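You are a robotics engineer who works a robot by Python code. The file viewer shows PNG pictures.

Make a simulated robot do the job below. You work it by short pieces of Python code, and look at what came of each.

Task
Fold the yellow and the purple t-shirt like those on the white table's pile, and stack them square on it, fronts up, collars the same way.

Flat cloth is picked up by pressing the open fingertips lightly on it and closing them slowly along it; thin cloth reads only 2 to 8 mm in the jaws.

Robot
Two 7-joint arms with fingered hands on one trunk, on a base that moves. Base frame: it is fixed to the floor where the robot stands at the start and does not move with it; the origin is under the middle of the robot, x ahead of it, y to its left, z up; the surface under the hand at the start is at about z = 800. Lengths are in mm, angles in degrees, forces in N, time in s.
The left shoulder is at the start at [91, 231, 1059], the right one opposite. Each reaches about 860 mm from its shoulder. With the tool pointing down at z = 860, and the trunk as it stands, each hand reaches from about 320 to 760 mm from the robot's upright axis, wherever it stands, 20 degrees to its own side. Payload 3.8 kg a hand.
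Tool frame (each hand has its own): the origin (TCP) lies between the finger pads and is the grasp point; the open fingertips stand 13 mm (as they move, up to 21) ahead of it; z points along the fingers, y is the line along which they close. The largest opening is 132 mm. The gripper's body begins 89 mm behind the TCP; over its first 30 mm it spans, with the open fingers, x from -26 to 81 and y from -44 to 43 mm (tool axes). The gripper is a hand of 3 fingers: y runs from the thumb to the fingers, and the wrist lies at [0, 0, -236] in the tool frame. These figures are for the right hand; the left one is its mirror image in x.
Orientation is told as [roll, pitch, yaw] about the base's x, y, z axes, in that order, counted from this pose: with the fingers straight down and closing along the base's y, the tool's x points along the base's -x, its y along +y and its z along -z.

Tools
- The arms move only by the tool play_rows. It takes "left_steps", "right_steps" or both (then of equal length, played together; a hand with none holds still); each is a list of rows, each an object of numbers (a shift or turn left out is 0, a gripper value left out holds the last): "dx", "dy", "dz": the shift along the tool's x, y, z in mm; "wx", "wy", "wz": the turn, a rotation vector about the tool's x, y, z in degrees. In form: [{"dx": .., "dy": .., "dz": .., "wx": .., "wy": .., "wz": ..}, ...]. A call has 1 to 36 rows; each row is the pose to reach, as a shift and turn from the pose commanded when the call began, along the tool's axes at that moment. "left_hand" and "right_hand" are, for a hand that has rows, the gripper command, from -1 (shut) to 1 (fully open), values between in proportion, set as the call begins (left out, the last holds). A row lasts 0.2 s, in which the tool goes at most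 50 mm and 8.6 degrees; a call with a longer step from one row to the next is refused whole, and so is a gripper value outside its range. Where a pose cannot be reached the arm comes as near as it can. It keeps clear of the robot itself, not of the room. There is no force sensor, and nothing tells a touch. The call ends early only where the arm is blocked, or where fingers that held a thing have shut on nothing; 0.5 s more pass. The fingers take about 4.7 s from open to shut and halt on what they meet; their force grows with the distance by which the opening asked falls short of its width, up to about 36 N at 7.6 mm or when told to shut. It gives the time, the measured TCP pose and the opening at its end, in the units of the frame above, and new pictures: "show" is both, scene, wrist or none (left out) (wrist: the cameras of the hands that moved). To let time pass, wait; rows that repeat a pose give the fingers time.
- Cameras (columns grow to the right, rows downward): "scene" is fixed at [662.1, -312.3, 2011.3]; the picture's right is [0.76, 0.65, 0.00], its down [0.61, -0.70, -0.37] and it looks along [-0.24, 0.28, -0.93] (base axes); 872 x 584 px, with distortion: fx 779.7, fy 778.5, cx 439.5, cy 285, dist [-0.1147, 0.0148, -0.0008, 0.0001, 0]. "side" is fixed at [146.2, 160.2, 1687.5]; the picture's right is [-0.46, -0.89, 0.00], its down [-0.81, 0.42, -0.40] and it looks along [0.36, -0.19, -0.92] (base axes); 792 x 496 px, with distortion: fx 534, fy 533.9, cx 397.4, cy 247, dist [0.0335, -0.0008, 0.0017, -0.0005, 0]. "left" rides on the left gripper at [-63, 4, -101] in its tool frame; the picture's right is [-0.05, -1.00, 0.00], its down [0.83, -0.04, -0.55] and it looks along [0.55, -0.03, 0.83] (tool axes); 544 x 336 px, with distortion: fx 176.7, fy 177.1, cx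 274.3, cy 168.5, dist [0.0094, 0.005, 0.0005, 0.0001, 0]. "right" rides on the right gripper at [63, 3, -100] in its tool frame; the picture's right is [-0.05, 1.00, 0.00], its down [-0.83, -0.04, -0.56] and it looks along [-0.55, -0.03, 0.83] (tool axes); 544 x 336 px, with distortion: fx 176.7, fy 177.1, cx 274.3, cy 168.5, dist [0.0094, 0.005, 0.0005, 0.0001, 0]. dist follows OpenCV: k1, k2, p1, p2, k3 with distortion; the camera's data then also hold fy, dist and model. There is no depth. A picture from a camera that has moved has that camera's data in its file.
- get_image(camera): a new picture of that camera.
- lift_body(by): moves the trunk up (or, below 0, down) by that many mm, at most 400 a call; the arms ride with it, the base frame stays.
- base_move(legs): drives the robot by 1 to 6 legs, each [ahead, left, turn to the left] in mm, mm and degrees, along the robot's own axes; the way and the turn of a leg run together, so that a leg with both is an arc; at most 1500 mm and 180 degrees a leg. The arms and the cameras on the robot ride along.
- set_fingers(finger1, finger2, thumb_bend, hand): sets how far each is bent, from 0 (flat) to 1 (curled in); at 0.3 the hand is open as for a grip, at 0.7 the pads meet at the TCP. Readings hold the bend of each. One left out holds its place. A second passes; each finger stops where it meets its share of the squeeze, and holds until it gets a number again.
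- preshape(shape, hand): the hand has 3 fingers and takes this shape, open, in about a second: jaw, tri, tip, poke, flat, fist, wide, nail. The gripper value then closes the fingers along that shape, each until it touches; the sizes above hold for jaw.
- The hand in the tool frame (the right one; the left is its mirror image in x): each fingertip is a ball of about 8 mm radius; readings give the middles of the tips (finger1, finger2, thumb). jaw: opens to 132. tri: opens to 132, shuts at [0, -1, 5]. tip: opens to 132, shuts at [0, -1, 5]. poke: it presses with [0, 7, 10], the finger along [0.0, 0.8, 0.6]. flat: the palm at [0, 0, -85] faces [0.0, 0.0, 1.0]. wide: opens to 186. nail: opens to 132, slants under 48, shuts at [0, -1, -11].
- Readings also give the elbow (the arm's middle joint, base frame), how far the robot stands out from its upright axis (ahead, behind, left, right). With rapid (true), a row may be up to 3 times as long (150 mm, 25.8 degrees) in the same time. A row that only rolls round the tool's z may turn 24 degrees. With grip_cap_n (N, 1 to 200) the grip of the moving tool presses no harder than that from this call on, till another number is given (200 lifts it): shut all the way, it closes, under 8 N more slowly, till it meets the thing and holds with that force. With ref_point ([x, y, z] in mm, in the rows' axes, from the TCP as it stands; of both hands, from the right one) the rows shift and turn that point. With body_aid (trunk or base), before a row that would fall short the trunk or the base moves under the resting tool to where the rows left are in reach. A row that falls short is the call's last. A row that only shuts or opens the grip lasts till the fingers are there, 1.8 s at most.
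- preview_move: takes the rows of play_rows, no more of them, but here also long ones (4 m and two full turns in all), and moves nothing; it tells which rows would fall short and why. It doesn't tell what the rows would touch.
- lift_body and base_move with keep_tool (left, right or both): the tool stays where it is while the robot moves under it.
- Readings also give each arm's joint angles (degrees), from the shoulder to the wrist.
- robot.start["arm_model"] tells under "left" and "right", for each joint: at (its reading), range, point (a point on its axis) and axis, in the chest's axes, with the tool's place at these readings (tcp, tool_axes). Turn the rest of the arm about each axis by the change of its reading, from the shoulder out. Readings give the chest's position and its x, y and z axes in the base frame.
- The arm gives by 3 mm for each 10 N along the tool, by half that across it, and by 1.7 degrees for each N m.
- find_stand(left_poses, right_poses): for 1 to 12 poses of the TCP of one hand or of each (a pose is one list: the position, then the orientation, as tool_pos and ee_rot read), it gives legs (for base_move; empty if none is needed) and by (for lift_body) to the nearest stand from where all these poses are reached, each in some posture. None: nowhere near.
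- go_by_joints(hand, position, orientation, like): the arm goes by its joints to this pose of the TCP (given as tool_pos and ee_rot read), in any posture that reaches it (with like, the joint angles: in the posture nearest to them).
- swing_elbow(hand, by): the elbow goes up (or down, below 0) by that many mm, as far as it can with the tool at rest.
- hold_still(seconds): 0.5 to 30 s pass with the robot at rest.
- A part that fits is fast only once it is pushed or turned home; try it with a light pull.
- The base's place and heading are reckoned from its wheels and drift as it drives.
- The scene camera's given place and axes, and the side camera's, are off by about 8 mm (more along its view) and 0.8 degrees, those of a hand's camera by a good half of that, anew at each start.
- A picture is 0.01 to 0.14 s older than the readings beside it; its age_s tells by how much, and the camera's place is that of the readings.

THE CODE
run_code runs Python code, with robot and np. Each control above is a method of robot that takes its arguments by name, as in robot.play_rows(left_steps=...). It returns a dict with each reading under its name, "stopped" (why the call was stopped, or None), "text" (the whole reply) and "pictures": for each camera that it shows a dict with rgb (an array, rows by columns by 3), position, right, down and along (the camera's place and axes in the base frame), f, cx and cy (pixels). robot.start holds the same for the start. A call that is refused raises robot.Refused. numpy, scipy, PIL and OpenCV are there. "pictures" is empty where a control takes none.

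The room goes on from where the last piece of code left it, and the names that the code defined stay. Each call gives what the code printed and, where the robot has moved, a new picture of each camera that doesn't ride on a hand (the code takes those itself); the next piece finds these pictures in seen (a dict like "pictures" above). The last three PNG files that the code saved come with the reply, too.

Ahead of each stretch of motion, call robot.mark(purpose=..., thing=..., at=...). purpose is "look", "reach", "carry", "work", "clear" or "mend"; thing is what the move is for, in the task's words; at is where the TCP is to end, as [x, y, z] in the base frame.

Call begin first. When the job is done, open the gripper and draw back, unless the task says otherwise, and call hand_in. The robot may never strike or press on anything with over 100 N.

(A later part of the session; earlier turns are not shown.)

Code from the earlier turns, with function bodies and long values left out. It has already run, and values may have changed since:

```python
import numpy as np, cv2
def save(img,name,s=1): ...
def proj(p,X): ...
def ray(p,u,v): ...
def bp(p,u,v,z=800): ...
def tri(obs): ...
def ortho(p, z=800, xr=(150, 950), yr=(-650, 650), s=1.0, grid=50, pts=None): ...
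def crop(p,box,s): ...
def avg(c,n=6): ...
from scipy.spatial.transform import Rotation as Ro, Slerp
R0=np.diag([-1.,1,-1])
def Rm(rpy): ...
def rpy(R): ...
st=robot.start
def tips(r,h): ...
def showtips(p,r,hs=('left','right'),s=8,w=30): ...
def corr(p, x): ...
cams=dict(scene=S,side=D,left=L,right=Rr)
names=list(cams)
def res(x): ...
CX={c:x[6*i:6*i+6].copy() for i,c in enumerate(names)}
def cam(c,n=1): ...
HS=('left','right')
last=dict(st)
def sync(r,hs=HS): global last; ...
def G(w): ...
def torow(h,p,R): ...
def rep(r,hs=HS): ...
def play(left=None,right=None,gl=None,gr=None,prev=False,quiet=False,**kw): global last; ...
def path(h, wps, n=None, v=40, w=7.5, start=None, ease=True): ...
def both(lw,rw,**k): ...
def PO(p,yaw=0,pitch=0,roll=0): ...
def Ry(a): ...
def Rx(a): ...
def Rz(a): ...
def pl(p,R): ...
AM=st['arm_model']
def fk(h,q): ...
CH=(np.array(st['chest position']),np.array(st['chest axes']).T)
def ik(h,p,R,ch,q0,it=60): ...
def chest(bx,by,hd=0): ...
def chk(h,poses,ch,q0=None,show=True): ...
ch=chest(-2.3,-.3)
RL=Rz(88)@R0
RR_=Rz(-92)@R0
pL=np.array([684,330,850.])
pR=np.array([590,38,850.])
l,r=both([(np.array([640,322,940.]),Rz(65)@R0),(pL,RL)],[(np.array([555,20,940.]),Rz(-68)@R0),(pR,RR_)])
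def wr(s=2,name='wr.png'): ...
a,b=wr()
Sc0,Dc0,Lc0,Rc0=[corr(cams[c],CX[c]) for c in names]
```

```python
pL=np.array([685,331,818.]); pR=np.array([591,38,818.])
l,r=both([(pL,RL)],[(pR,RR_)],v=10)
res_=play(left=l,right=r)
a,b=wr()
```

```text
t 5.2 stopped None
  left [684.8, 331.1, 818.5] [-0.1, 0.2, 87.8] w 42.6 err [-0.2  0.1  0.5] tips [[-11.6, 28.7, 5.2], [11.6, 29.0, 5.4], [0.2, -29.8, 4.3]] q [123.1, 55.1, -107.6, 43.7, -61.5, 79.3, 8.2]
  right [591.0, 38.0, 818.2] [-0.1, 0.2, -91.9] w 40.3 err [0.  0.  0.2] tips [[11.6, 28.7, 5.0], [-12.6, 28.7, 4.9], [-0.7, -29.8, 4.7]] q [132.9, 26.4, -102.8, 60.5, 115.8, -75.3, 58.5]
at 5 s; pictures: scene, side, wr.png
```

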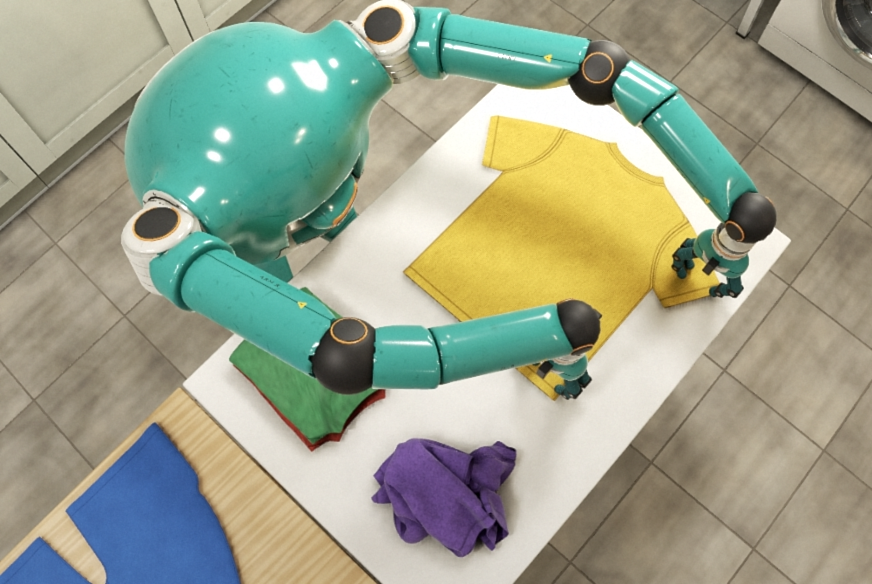

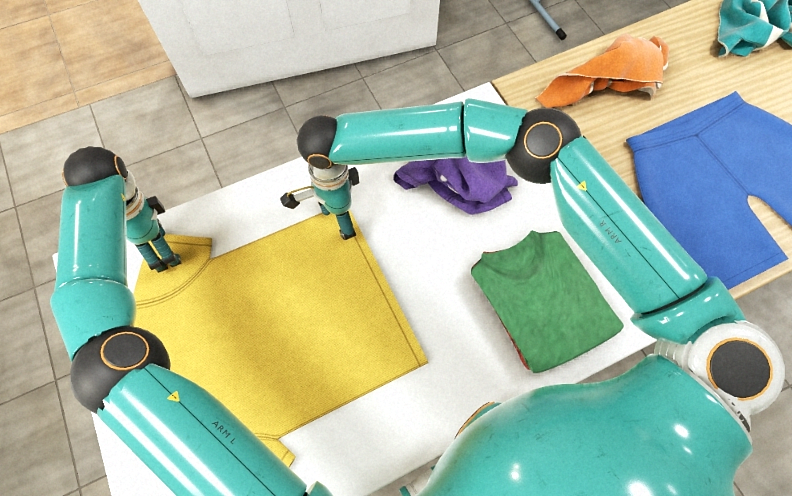

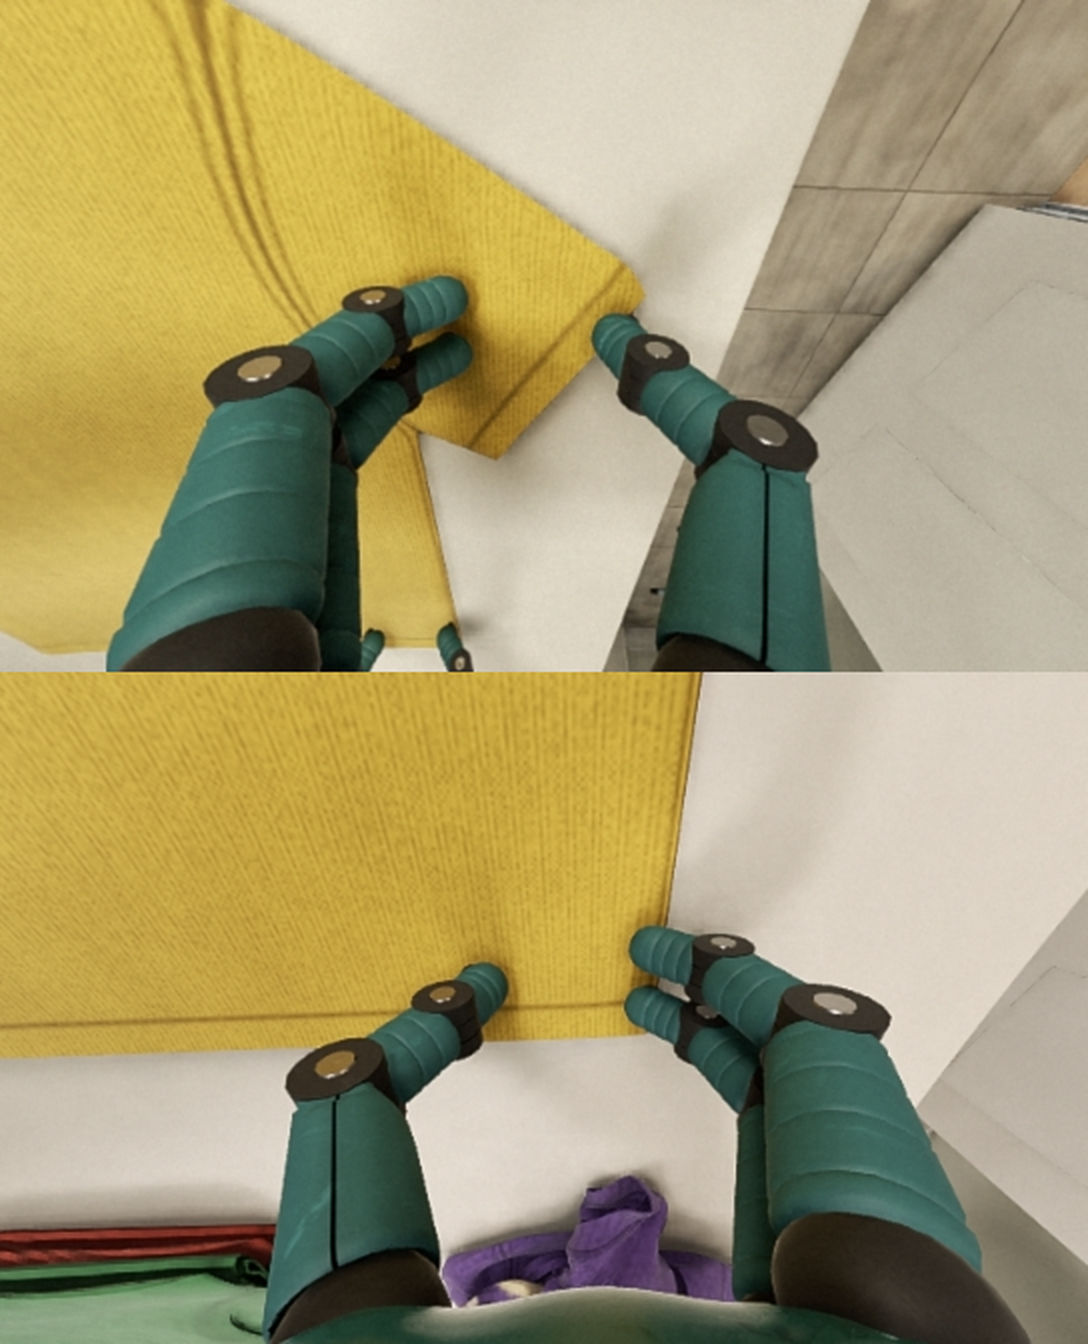

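```python
pL[2]=814; pR[2]=814
res_=play(left=[(pL,RL)],right=[(pR,RR_)])
a,b=wr()
```

```text
t 5.5 stopped None
  left [684.8, 331.0, 817.5] [-0.2, 0.2, 87.9] w 42.6 err [-0.2  0.   3.5] tips [[-11.6, 28.7, 5.2], [11.6, 29.0, 5.4], [0.2, -29.8, 4.3]] q [122.9, 55.0, -107.6, 43.6, -61.6, 79.1, 8.2]
  right [591.1, 38.0, 817.5] [0.0, 0.2, -91.9] w 40.6 err [0.1 0.  3.5] tips [[11.6, 28.7, 5.0], [-12.6, 28.7, 4.9], [-0.7, -29.8, 4.7]] q [132.7, 26.3, -102.8, 60.5, 115.6, -75.2, 58.6]
at 6 s; pictures: scene, side, wr.png
```

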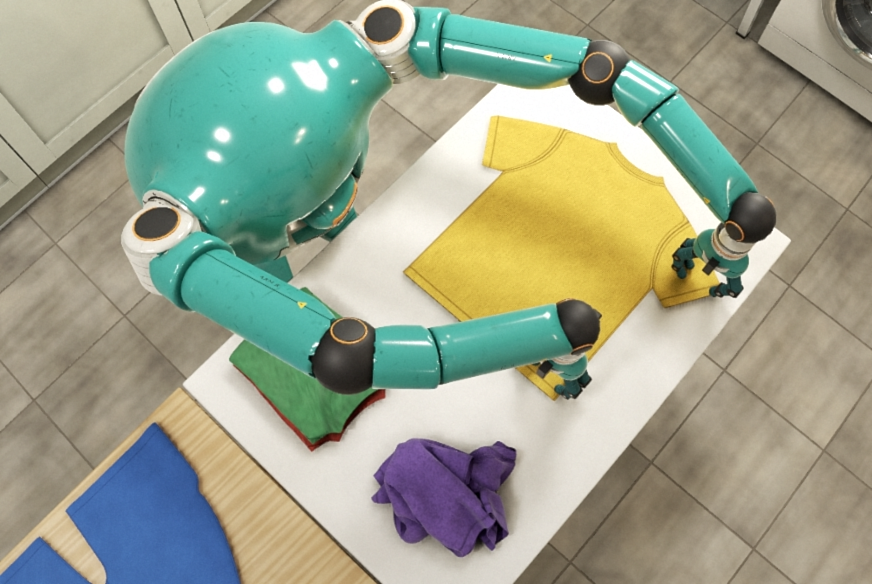

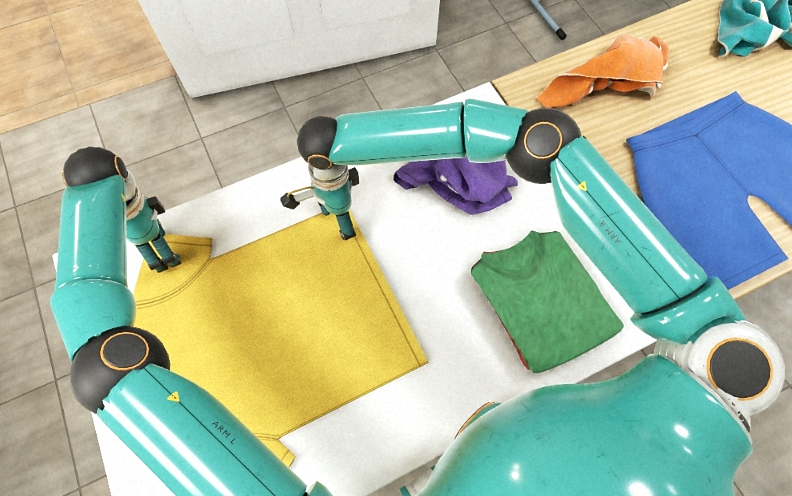

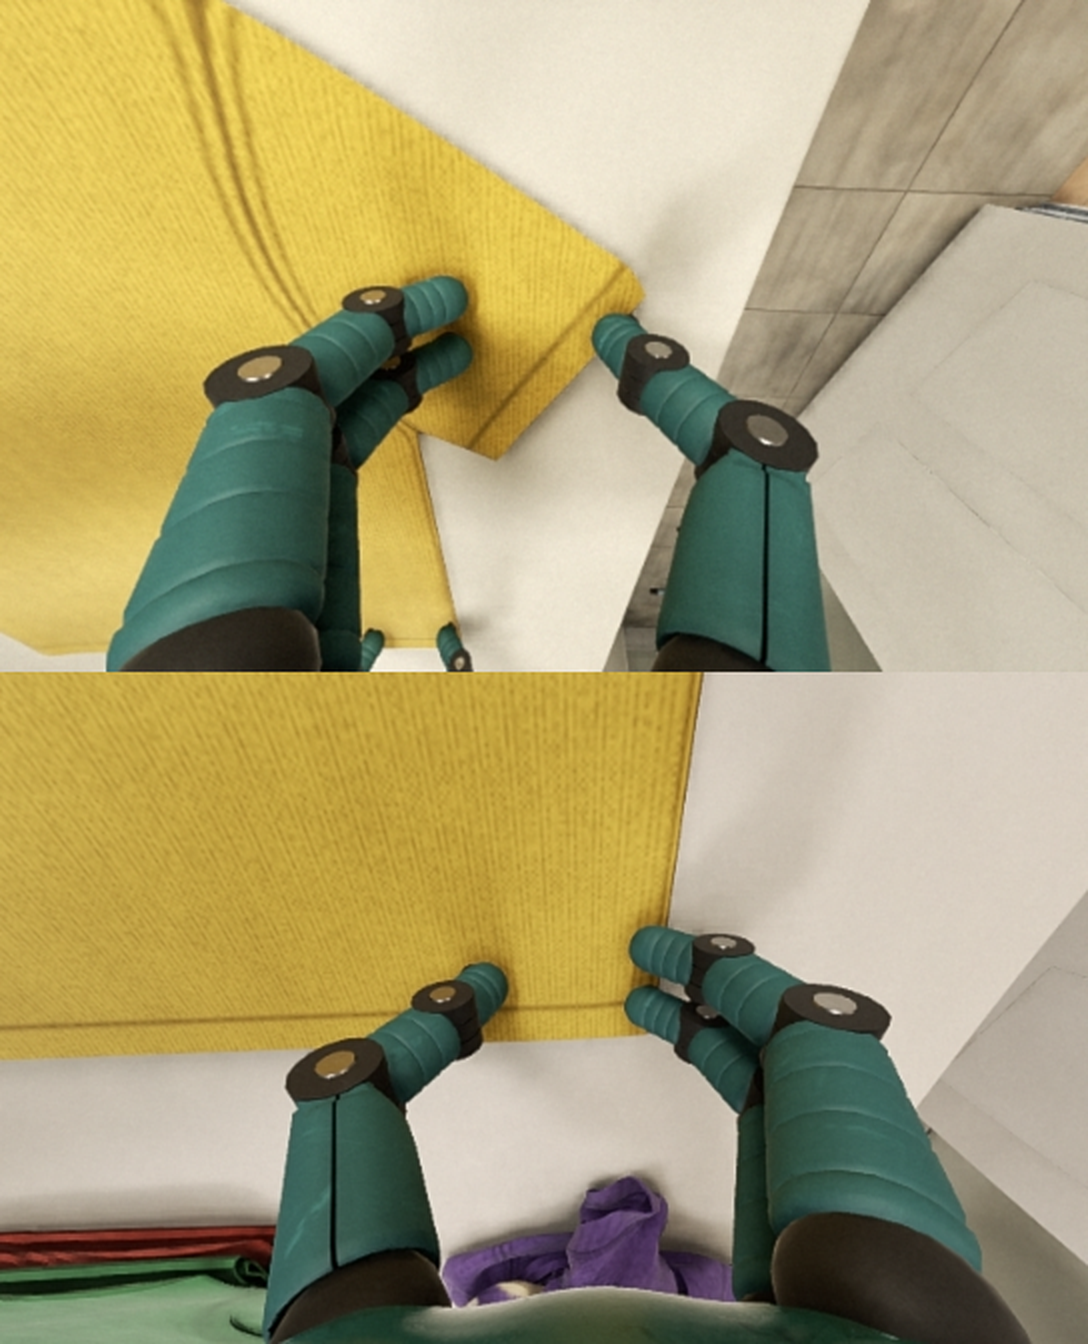

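```python
robot.mark(purpose='work',thing='yellow t-shirt, fold far side in',at=[440,338,830])
n=9
l=[(np.array([685-15*min(1,(i+1)/7),331,816.]),RL) for i in range(n)]
r=[(np.array([591-15*min(1,(i+1)/7),38,816.]),RR_) for i in range(n)]
res_=play(left=l,right=r,gl=0,gr=0)
a,b=wr()
```

```text
t 7.8 stopped None
  left [670.0, 330.9, 818.4] [-0.2, 0.2, 87.9] w 0.0 err [ 0.  -0.1  2.4] tips [[-12.3, 8.4, 5.9], [11.4, 7.4, 4.9], [-0.3, -8.3, 4.5]] q [124.4, 59.2, -108.2, 52.2, -62.8, 77.2, 12.2]
  right [576.9, 37.9, 819.1] [0.1, 0.3, -91.9] w 0.0 err [ 0.9 -0.1  3.1] tips [[11.3, 6.6, 7.5], [-11.9, 7.6, 6.5], [0.0, -10.2, 6.5]] q [133.6, 28.3, -102.6, 66.0, 114.8, -74.0, 62.0]
at 8 s; pictures: scene, side, wr.png
```

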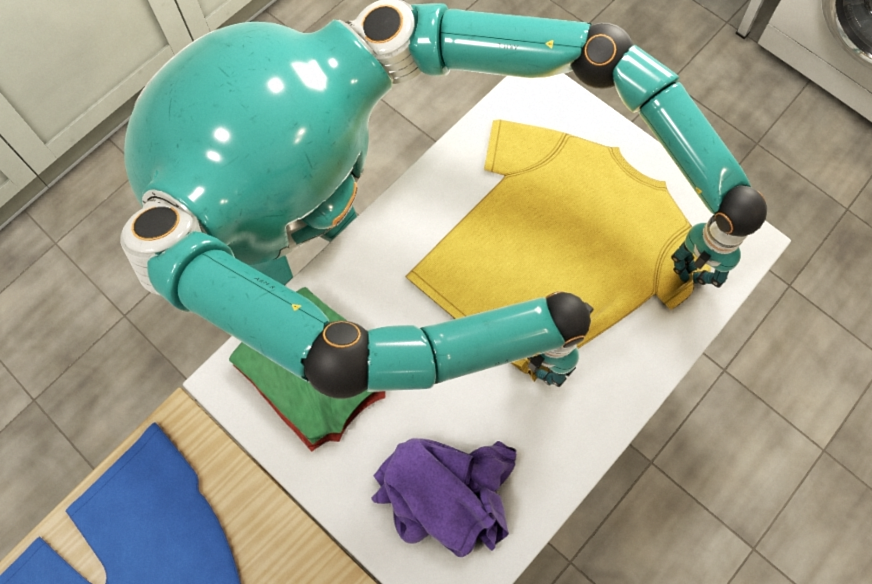

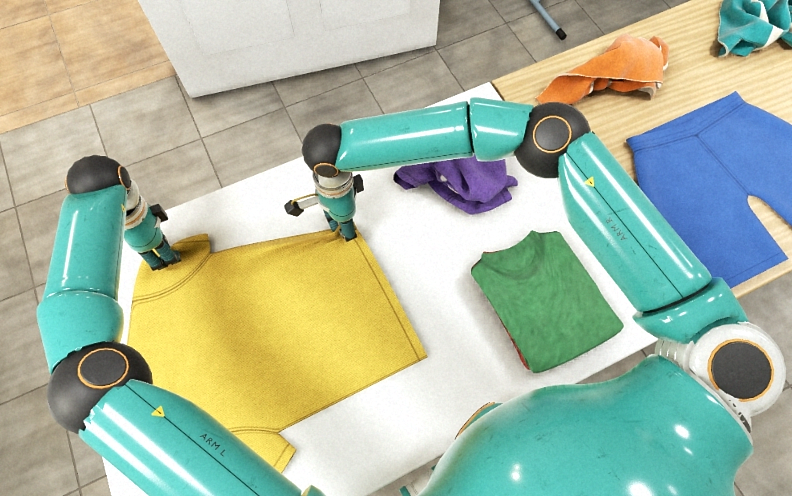

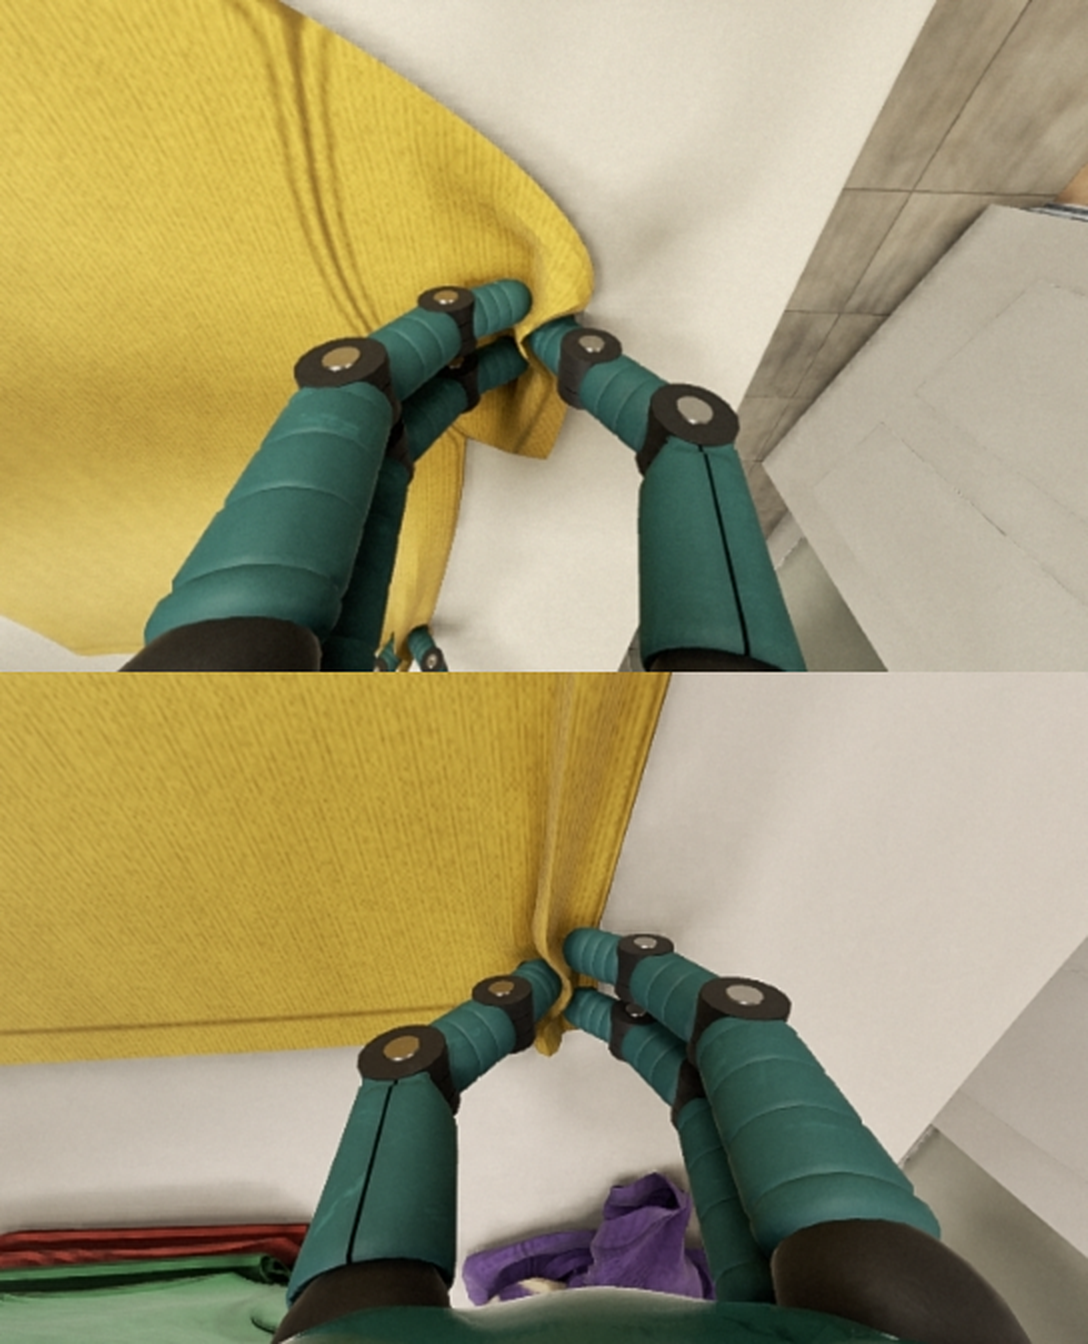

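```python
a,b=cam('left',4),cam('right',4)
save(np.hstack([crop(a,(210,100,330,240),7),crop(b,(210,80,330,220),7)]),'a.png')
def top(z=808,xr=(160,780),yr=(-60,540),s=1.4,name='top.png',grid=50,pts=None):
    p,q=cam('scene',3),cam('side',3)
    save(np.hstack([ortho(p,z,xr,yr,s,grid,pts),ortho(q,z,xr,yr,s,grid,pts)]),name); return p,q
p,q=top()
```

```text
at 8 s; pictures: a.png, top.png
```

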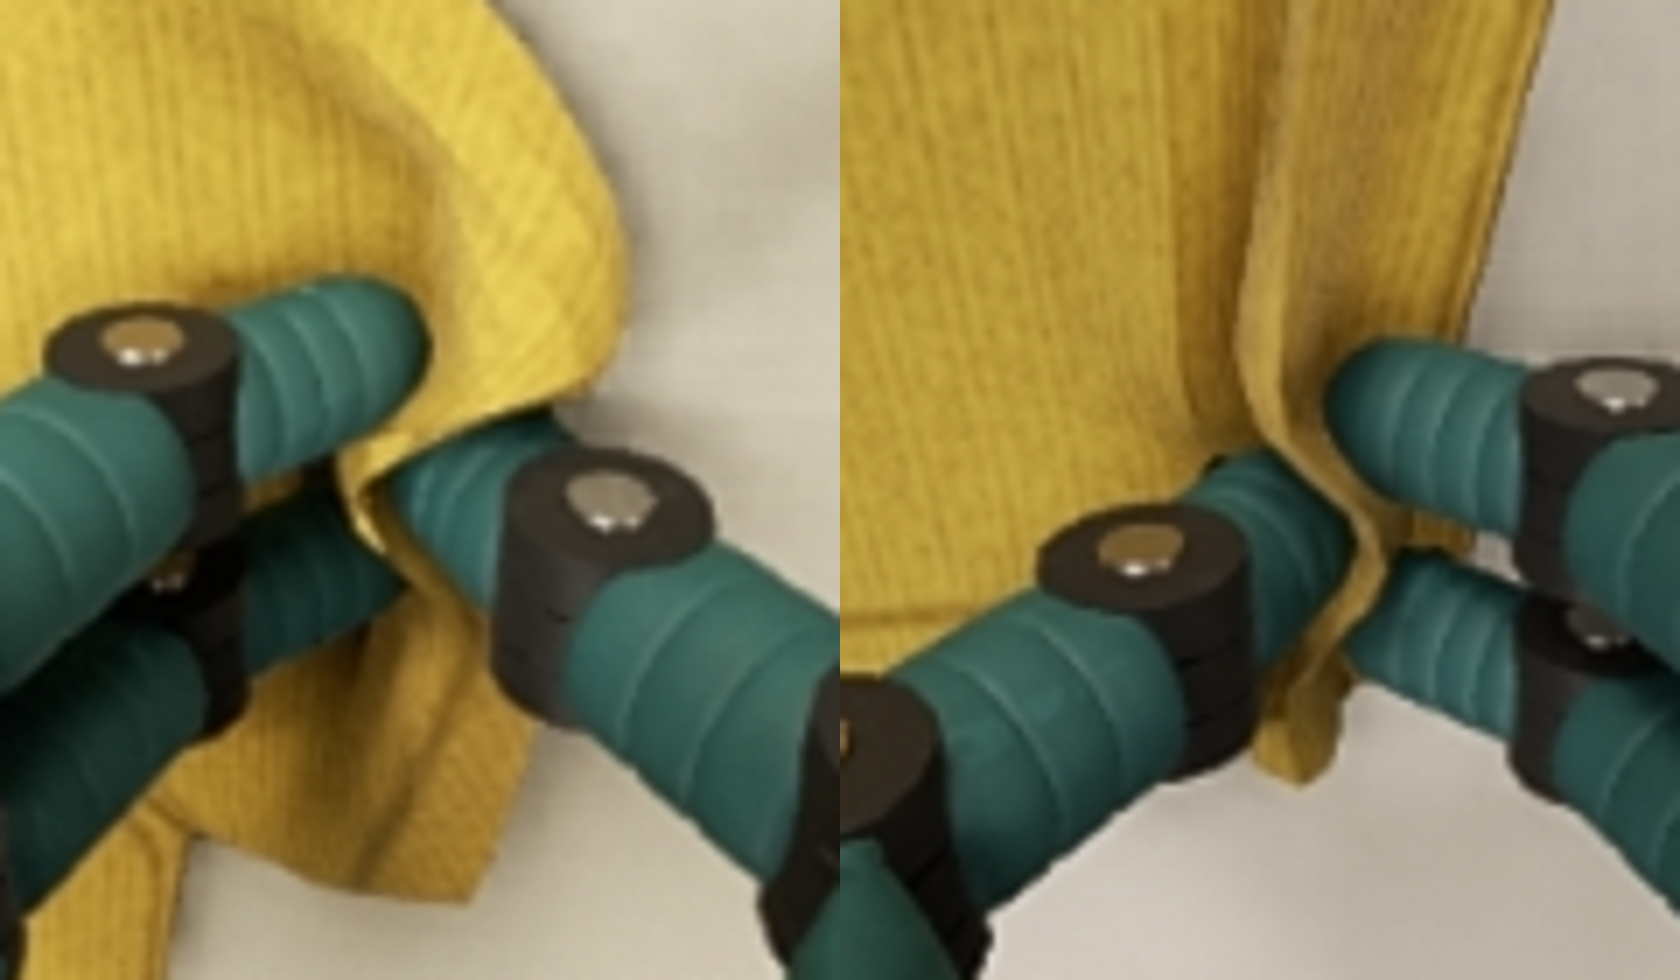

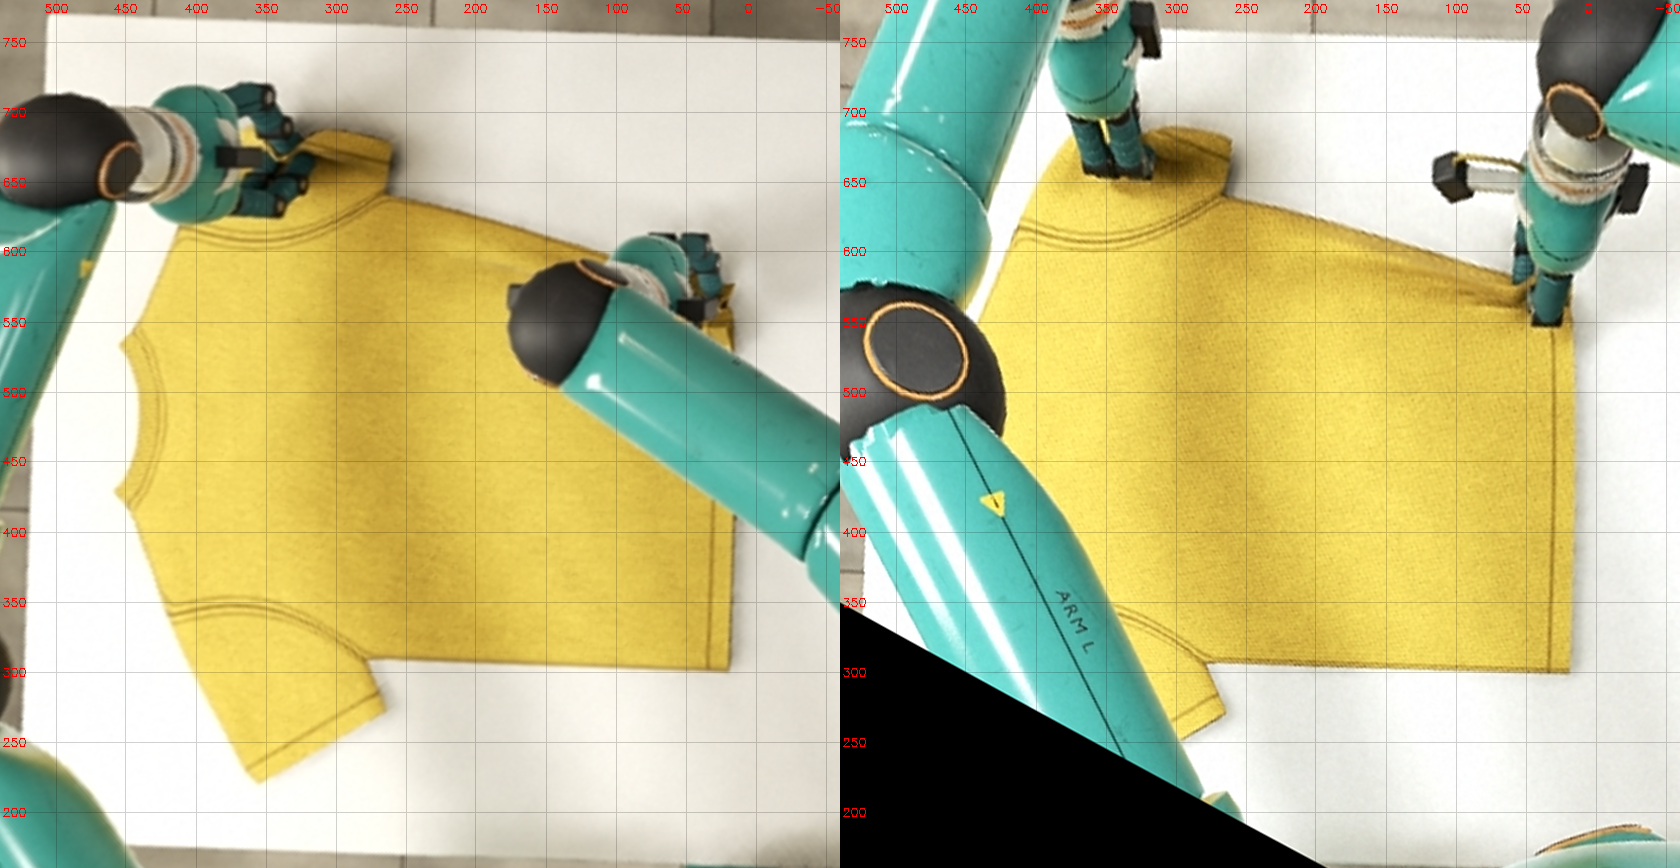

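```python
def arc(p0,p1,hgt,R,tilt,axis,ts):
    out=[]
    for t in ts:
        s=(1-np.cos(np.pi*t))/2
        p=p0+(p1-p0)*s+np.array([0,0,hgt*np.sin(np.pi*t)])
        out.append((p,Ro.from_rotvec(np.radians(tilt*t)*np.array(axis,float)).as_matrix()@R))
    return out
ts=np.arange(1,17)/16
al=arc(np.array([670,331,819.]),np.array([452,336,826.]),92,RL,-30,(0,1,0),ts)
ar=arc(np.array([576,38,819.]),np.array([524,39,826.]),24,RR_,-45,(0,1,0),ts)
play(left=al,right=ar,prev=True)
res_=play(left=al[:12],right=ar[:12])
a,b=wr(); p,q=top()
```

```text
every row is in reach
left fingertips at the last pose, as now bent (base frame): [[452.0, 348.0, 819.0], [450.0, 324.0, 818.0], [460.0, 335.0, 826.0]]
right fingertips at the last pose, as now bent (base frame): [[532.0, 51.0, 826.0], [532.0, 27.0, 826.0], [522.0, 39.0, 817.0]]
t 11.2 stopped None
  left [483.7, 334.3, 889.8] [-22.6, -0.6, 88.0] w 0.0 err [-0.2 -1.  -0.2] tips [[-11.9, 4.2, 5.9], [11.7, 5.9, 5.5], [0.0, -6.8, 4.1]] q [144.0, 106.8, -110.3, 129.0, -94.3, 67.8, 50.1]
  right [531.9, 38.4, 842.4] [33.6, 0.9, -91.7] w 0.0 err [ 0.3 -0.5  0.5] tips [[11.3, 5.2, 5.8], [-12.1, 5.9, 5.8], [-0.3, -7.1, 4.1]] q [151.8, 31.0, -116.5, 108.5, 76.9, -57.9, 115.8]
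at 12 s; pictures: scene, side, wr.png, top.png
```

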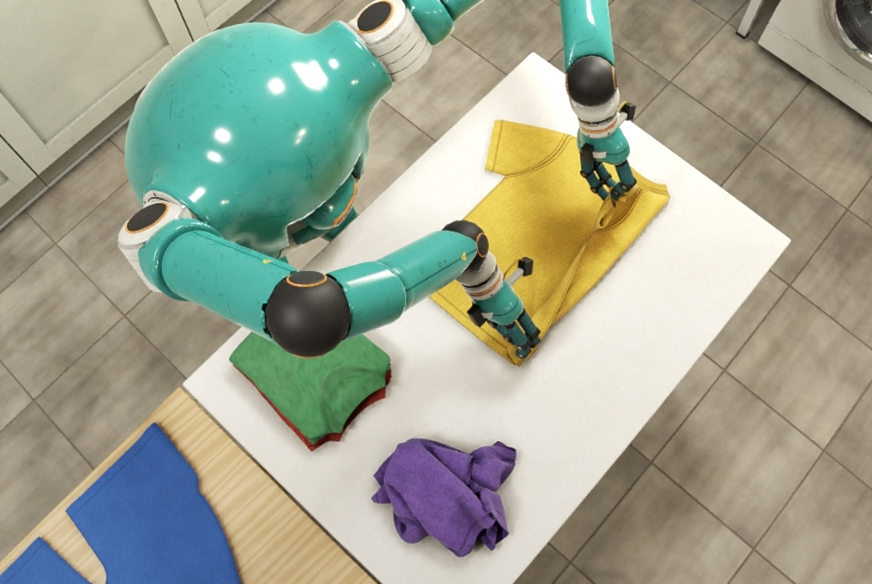

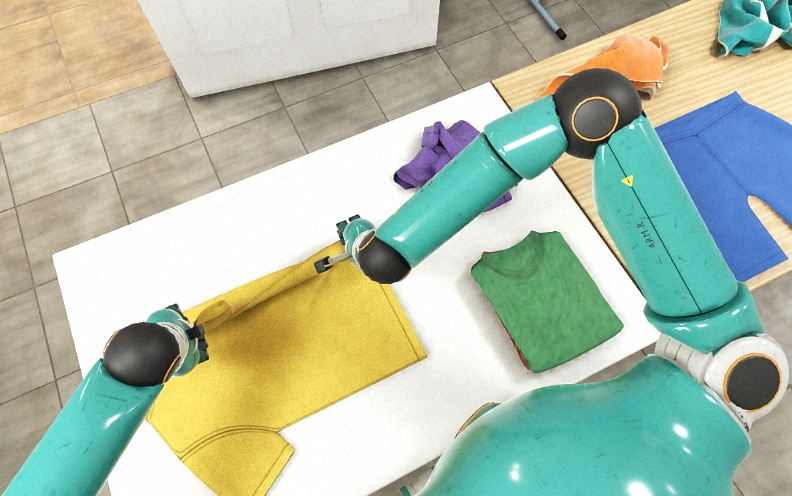

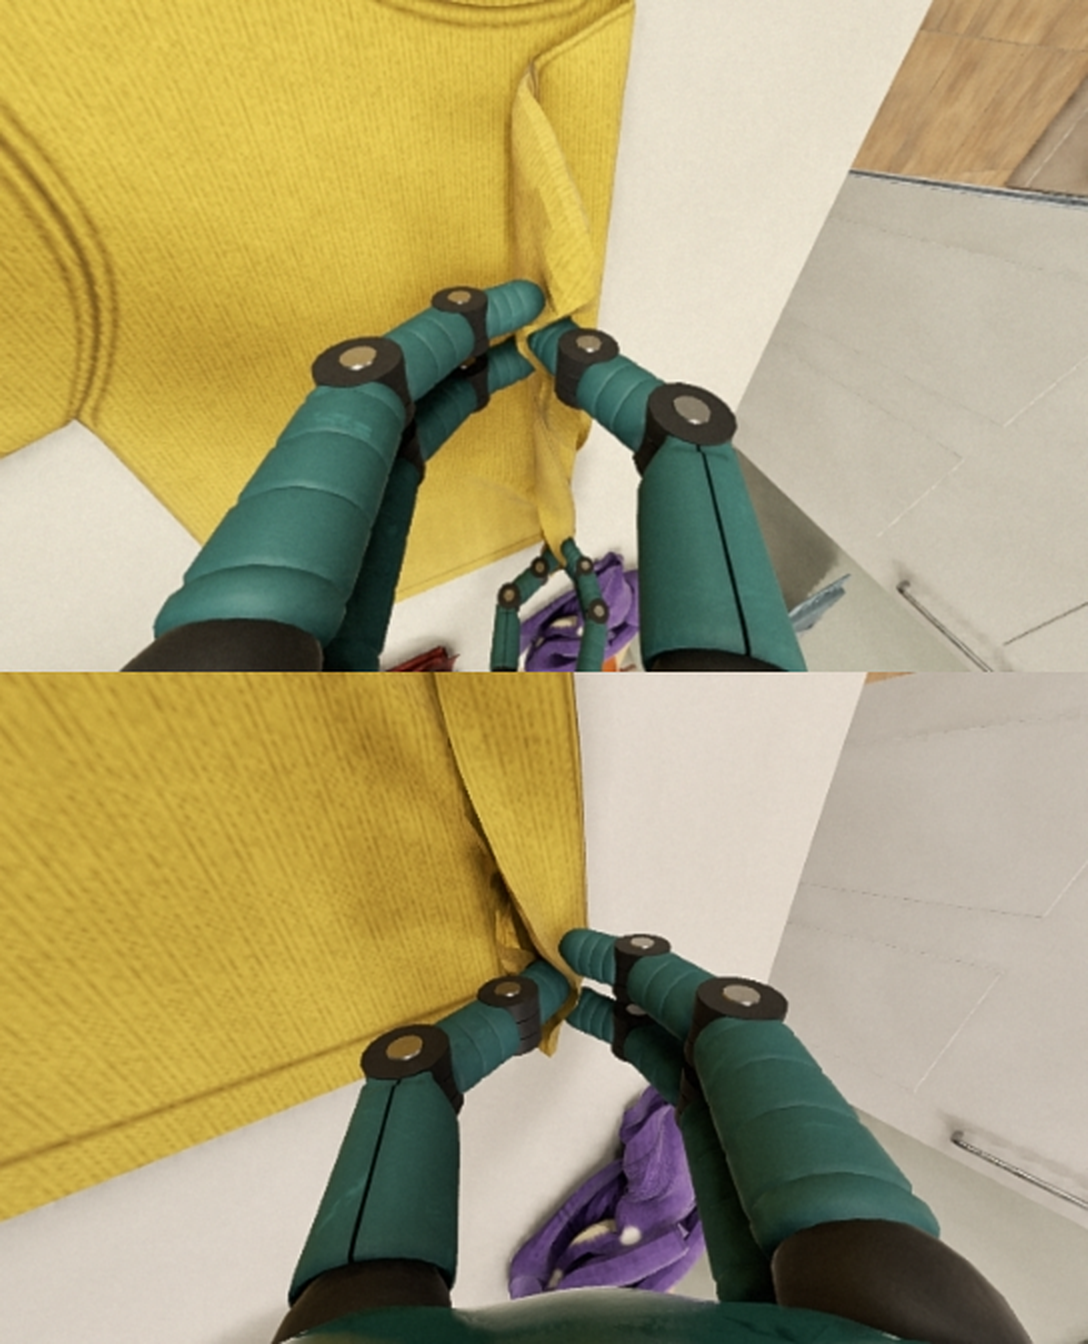

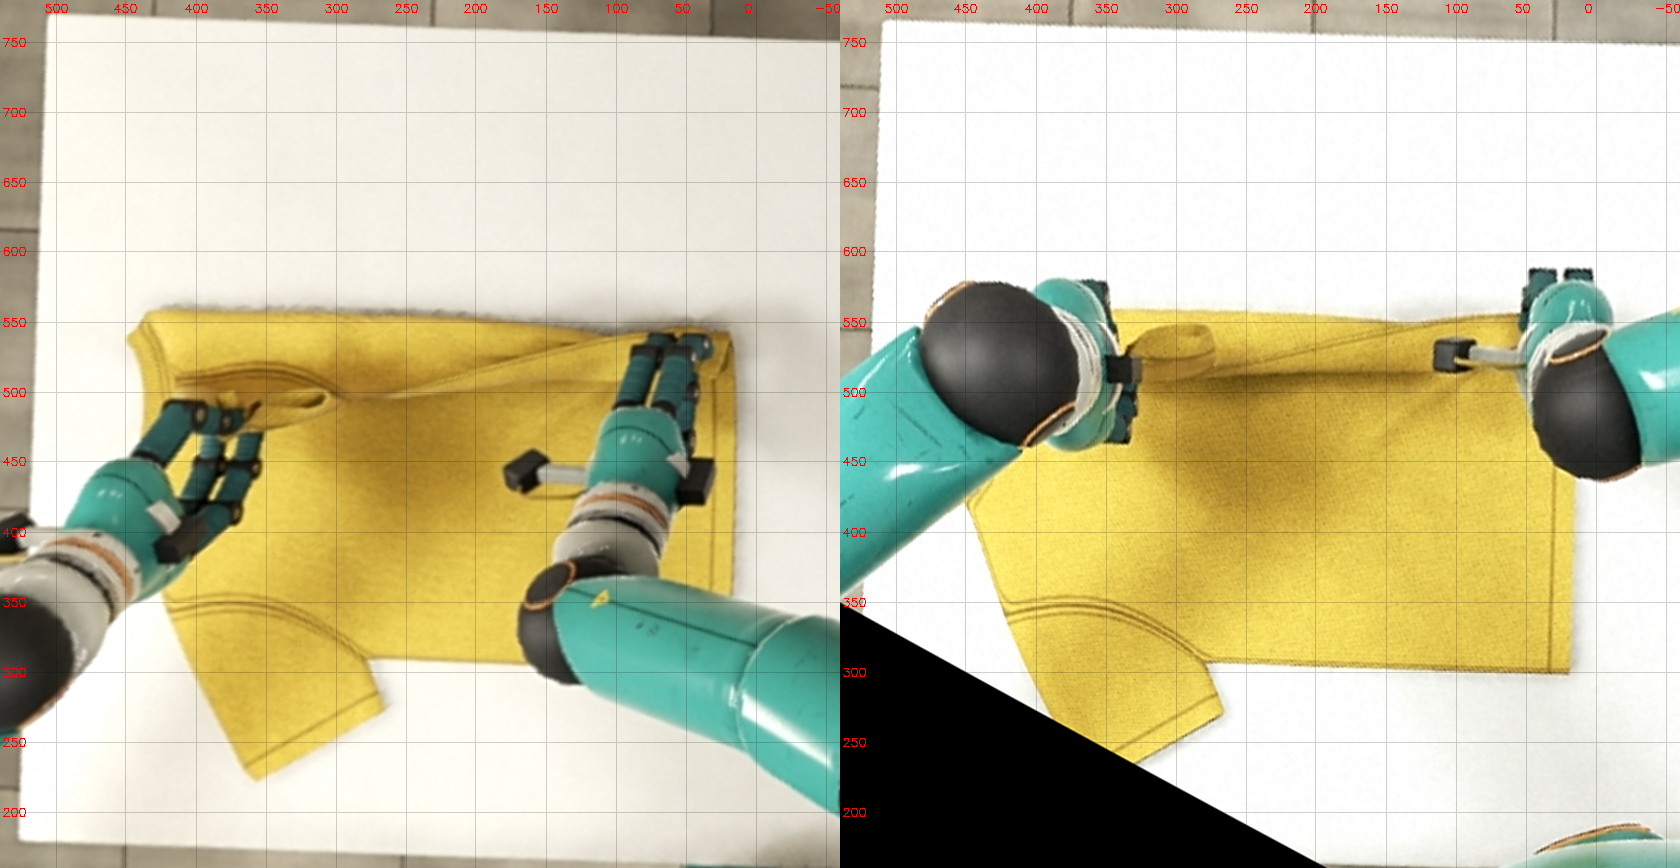

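```python
l,r=both([(np.array([440,336,828.]),Ry(-30)@RL)],[(np.array([522,39,829.]),Ry(-45)@RR_)],v=18,w=4)
res_=play(left=l,right=r)
p,q=top(name='t0.png')
robot.mark(purpose='clear',thing='yellow t-shirt, far flap',at=[420,336,870])
l=[(np.array([440-2*i,336,828.+2*i]),Ry(-30)@RL) for i in range(1,6)]
r=[(np.array([522-3*i,39,829.+2*i]),Ry(-45)@RR_) for i in range(1,6)]
res_=play(left=l,right=r,gl=28,gr=28)
a,b=wr(); p,q=top()
```

```text
t 13.4 stopped None
  left [440.2, 335.6, 827.4] [-29.8, -0.7, 88.2] w 0.0 err [ 0.2 -0.4 -0.6] tips [[-11.9, 4.2, 5.9], [11.7, 5.9, 5.5], [0.0, -6.8, 4.1]] q [134.0, 114.9, -115.9, 143.5, -118.9, 57.4, 63.5]
  right [522.0, 39.4, 829.2] [44.9, 1.7, -91.4] w 0.0 err [0.  0.4 0.2] tips [[11.3, 5.2, 5.8], [-12.1, 5.9, 5.8], [-0.3, -7.1, 4.1]] q [148.9, 27.1, -117.0, 115.5, 59.1, -67.5, 133.7]
t 16.0 stopped None
  left [431.0, 335.9, 837.5] [-29.7, -0.9, 88.3] w 28.1 err [ 1.  -0.1 -0.5] tips [[-12.2, 21.9, 4.9], [11.9, 21.8, 5.9], [-0.2, -22.7, 3.8]] q [170.3, 122.2, -147.3, 143.8, -118.6, 66.7, 57.5]
  right [507.2, 39.1, 838.9] [45.1, 1.4, -91.4] w 29.0 err [ 0.2  0.1 -0.1] tips [[12.1, 22.1, 5.6], [-11.7, 22.4, 4.6], [-0.1, -23.0, 3.6]] q [150.7, 27.0, -115.9, 118.1, 60.5, -69.3, 135.0]
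at 16 s; pictures: scene, side, t0.png, wr.png, top.png
```

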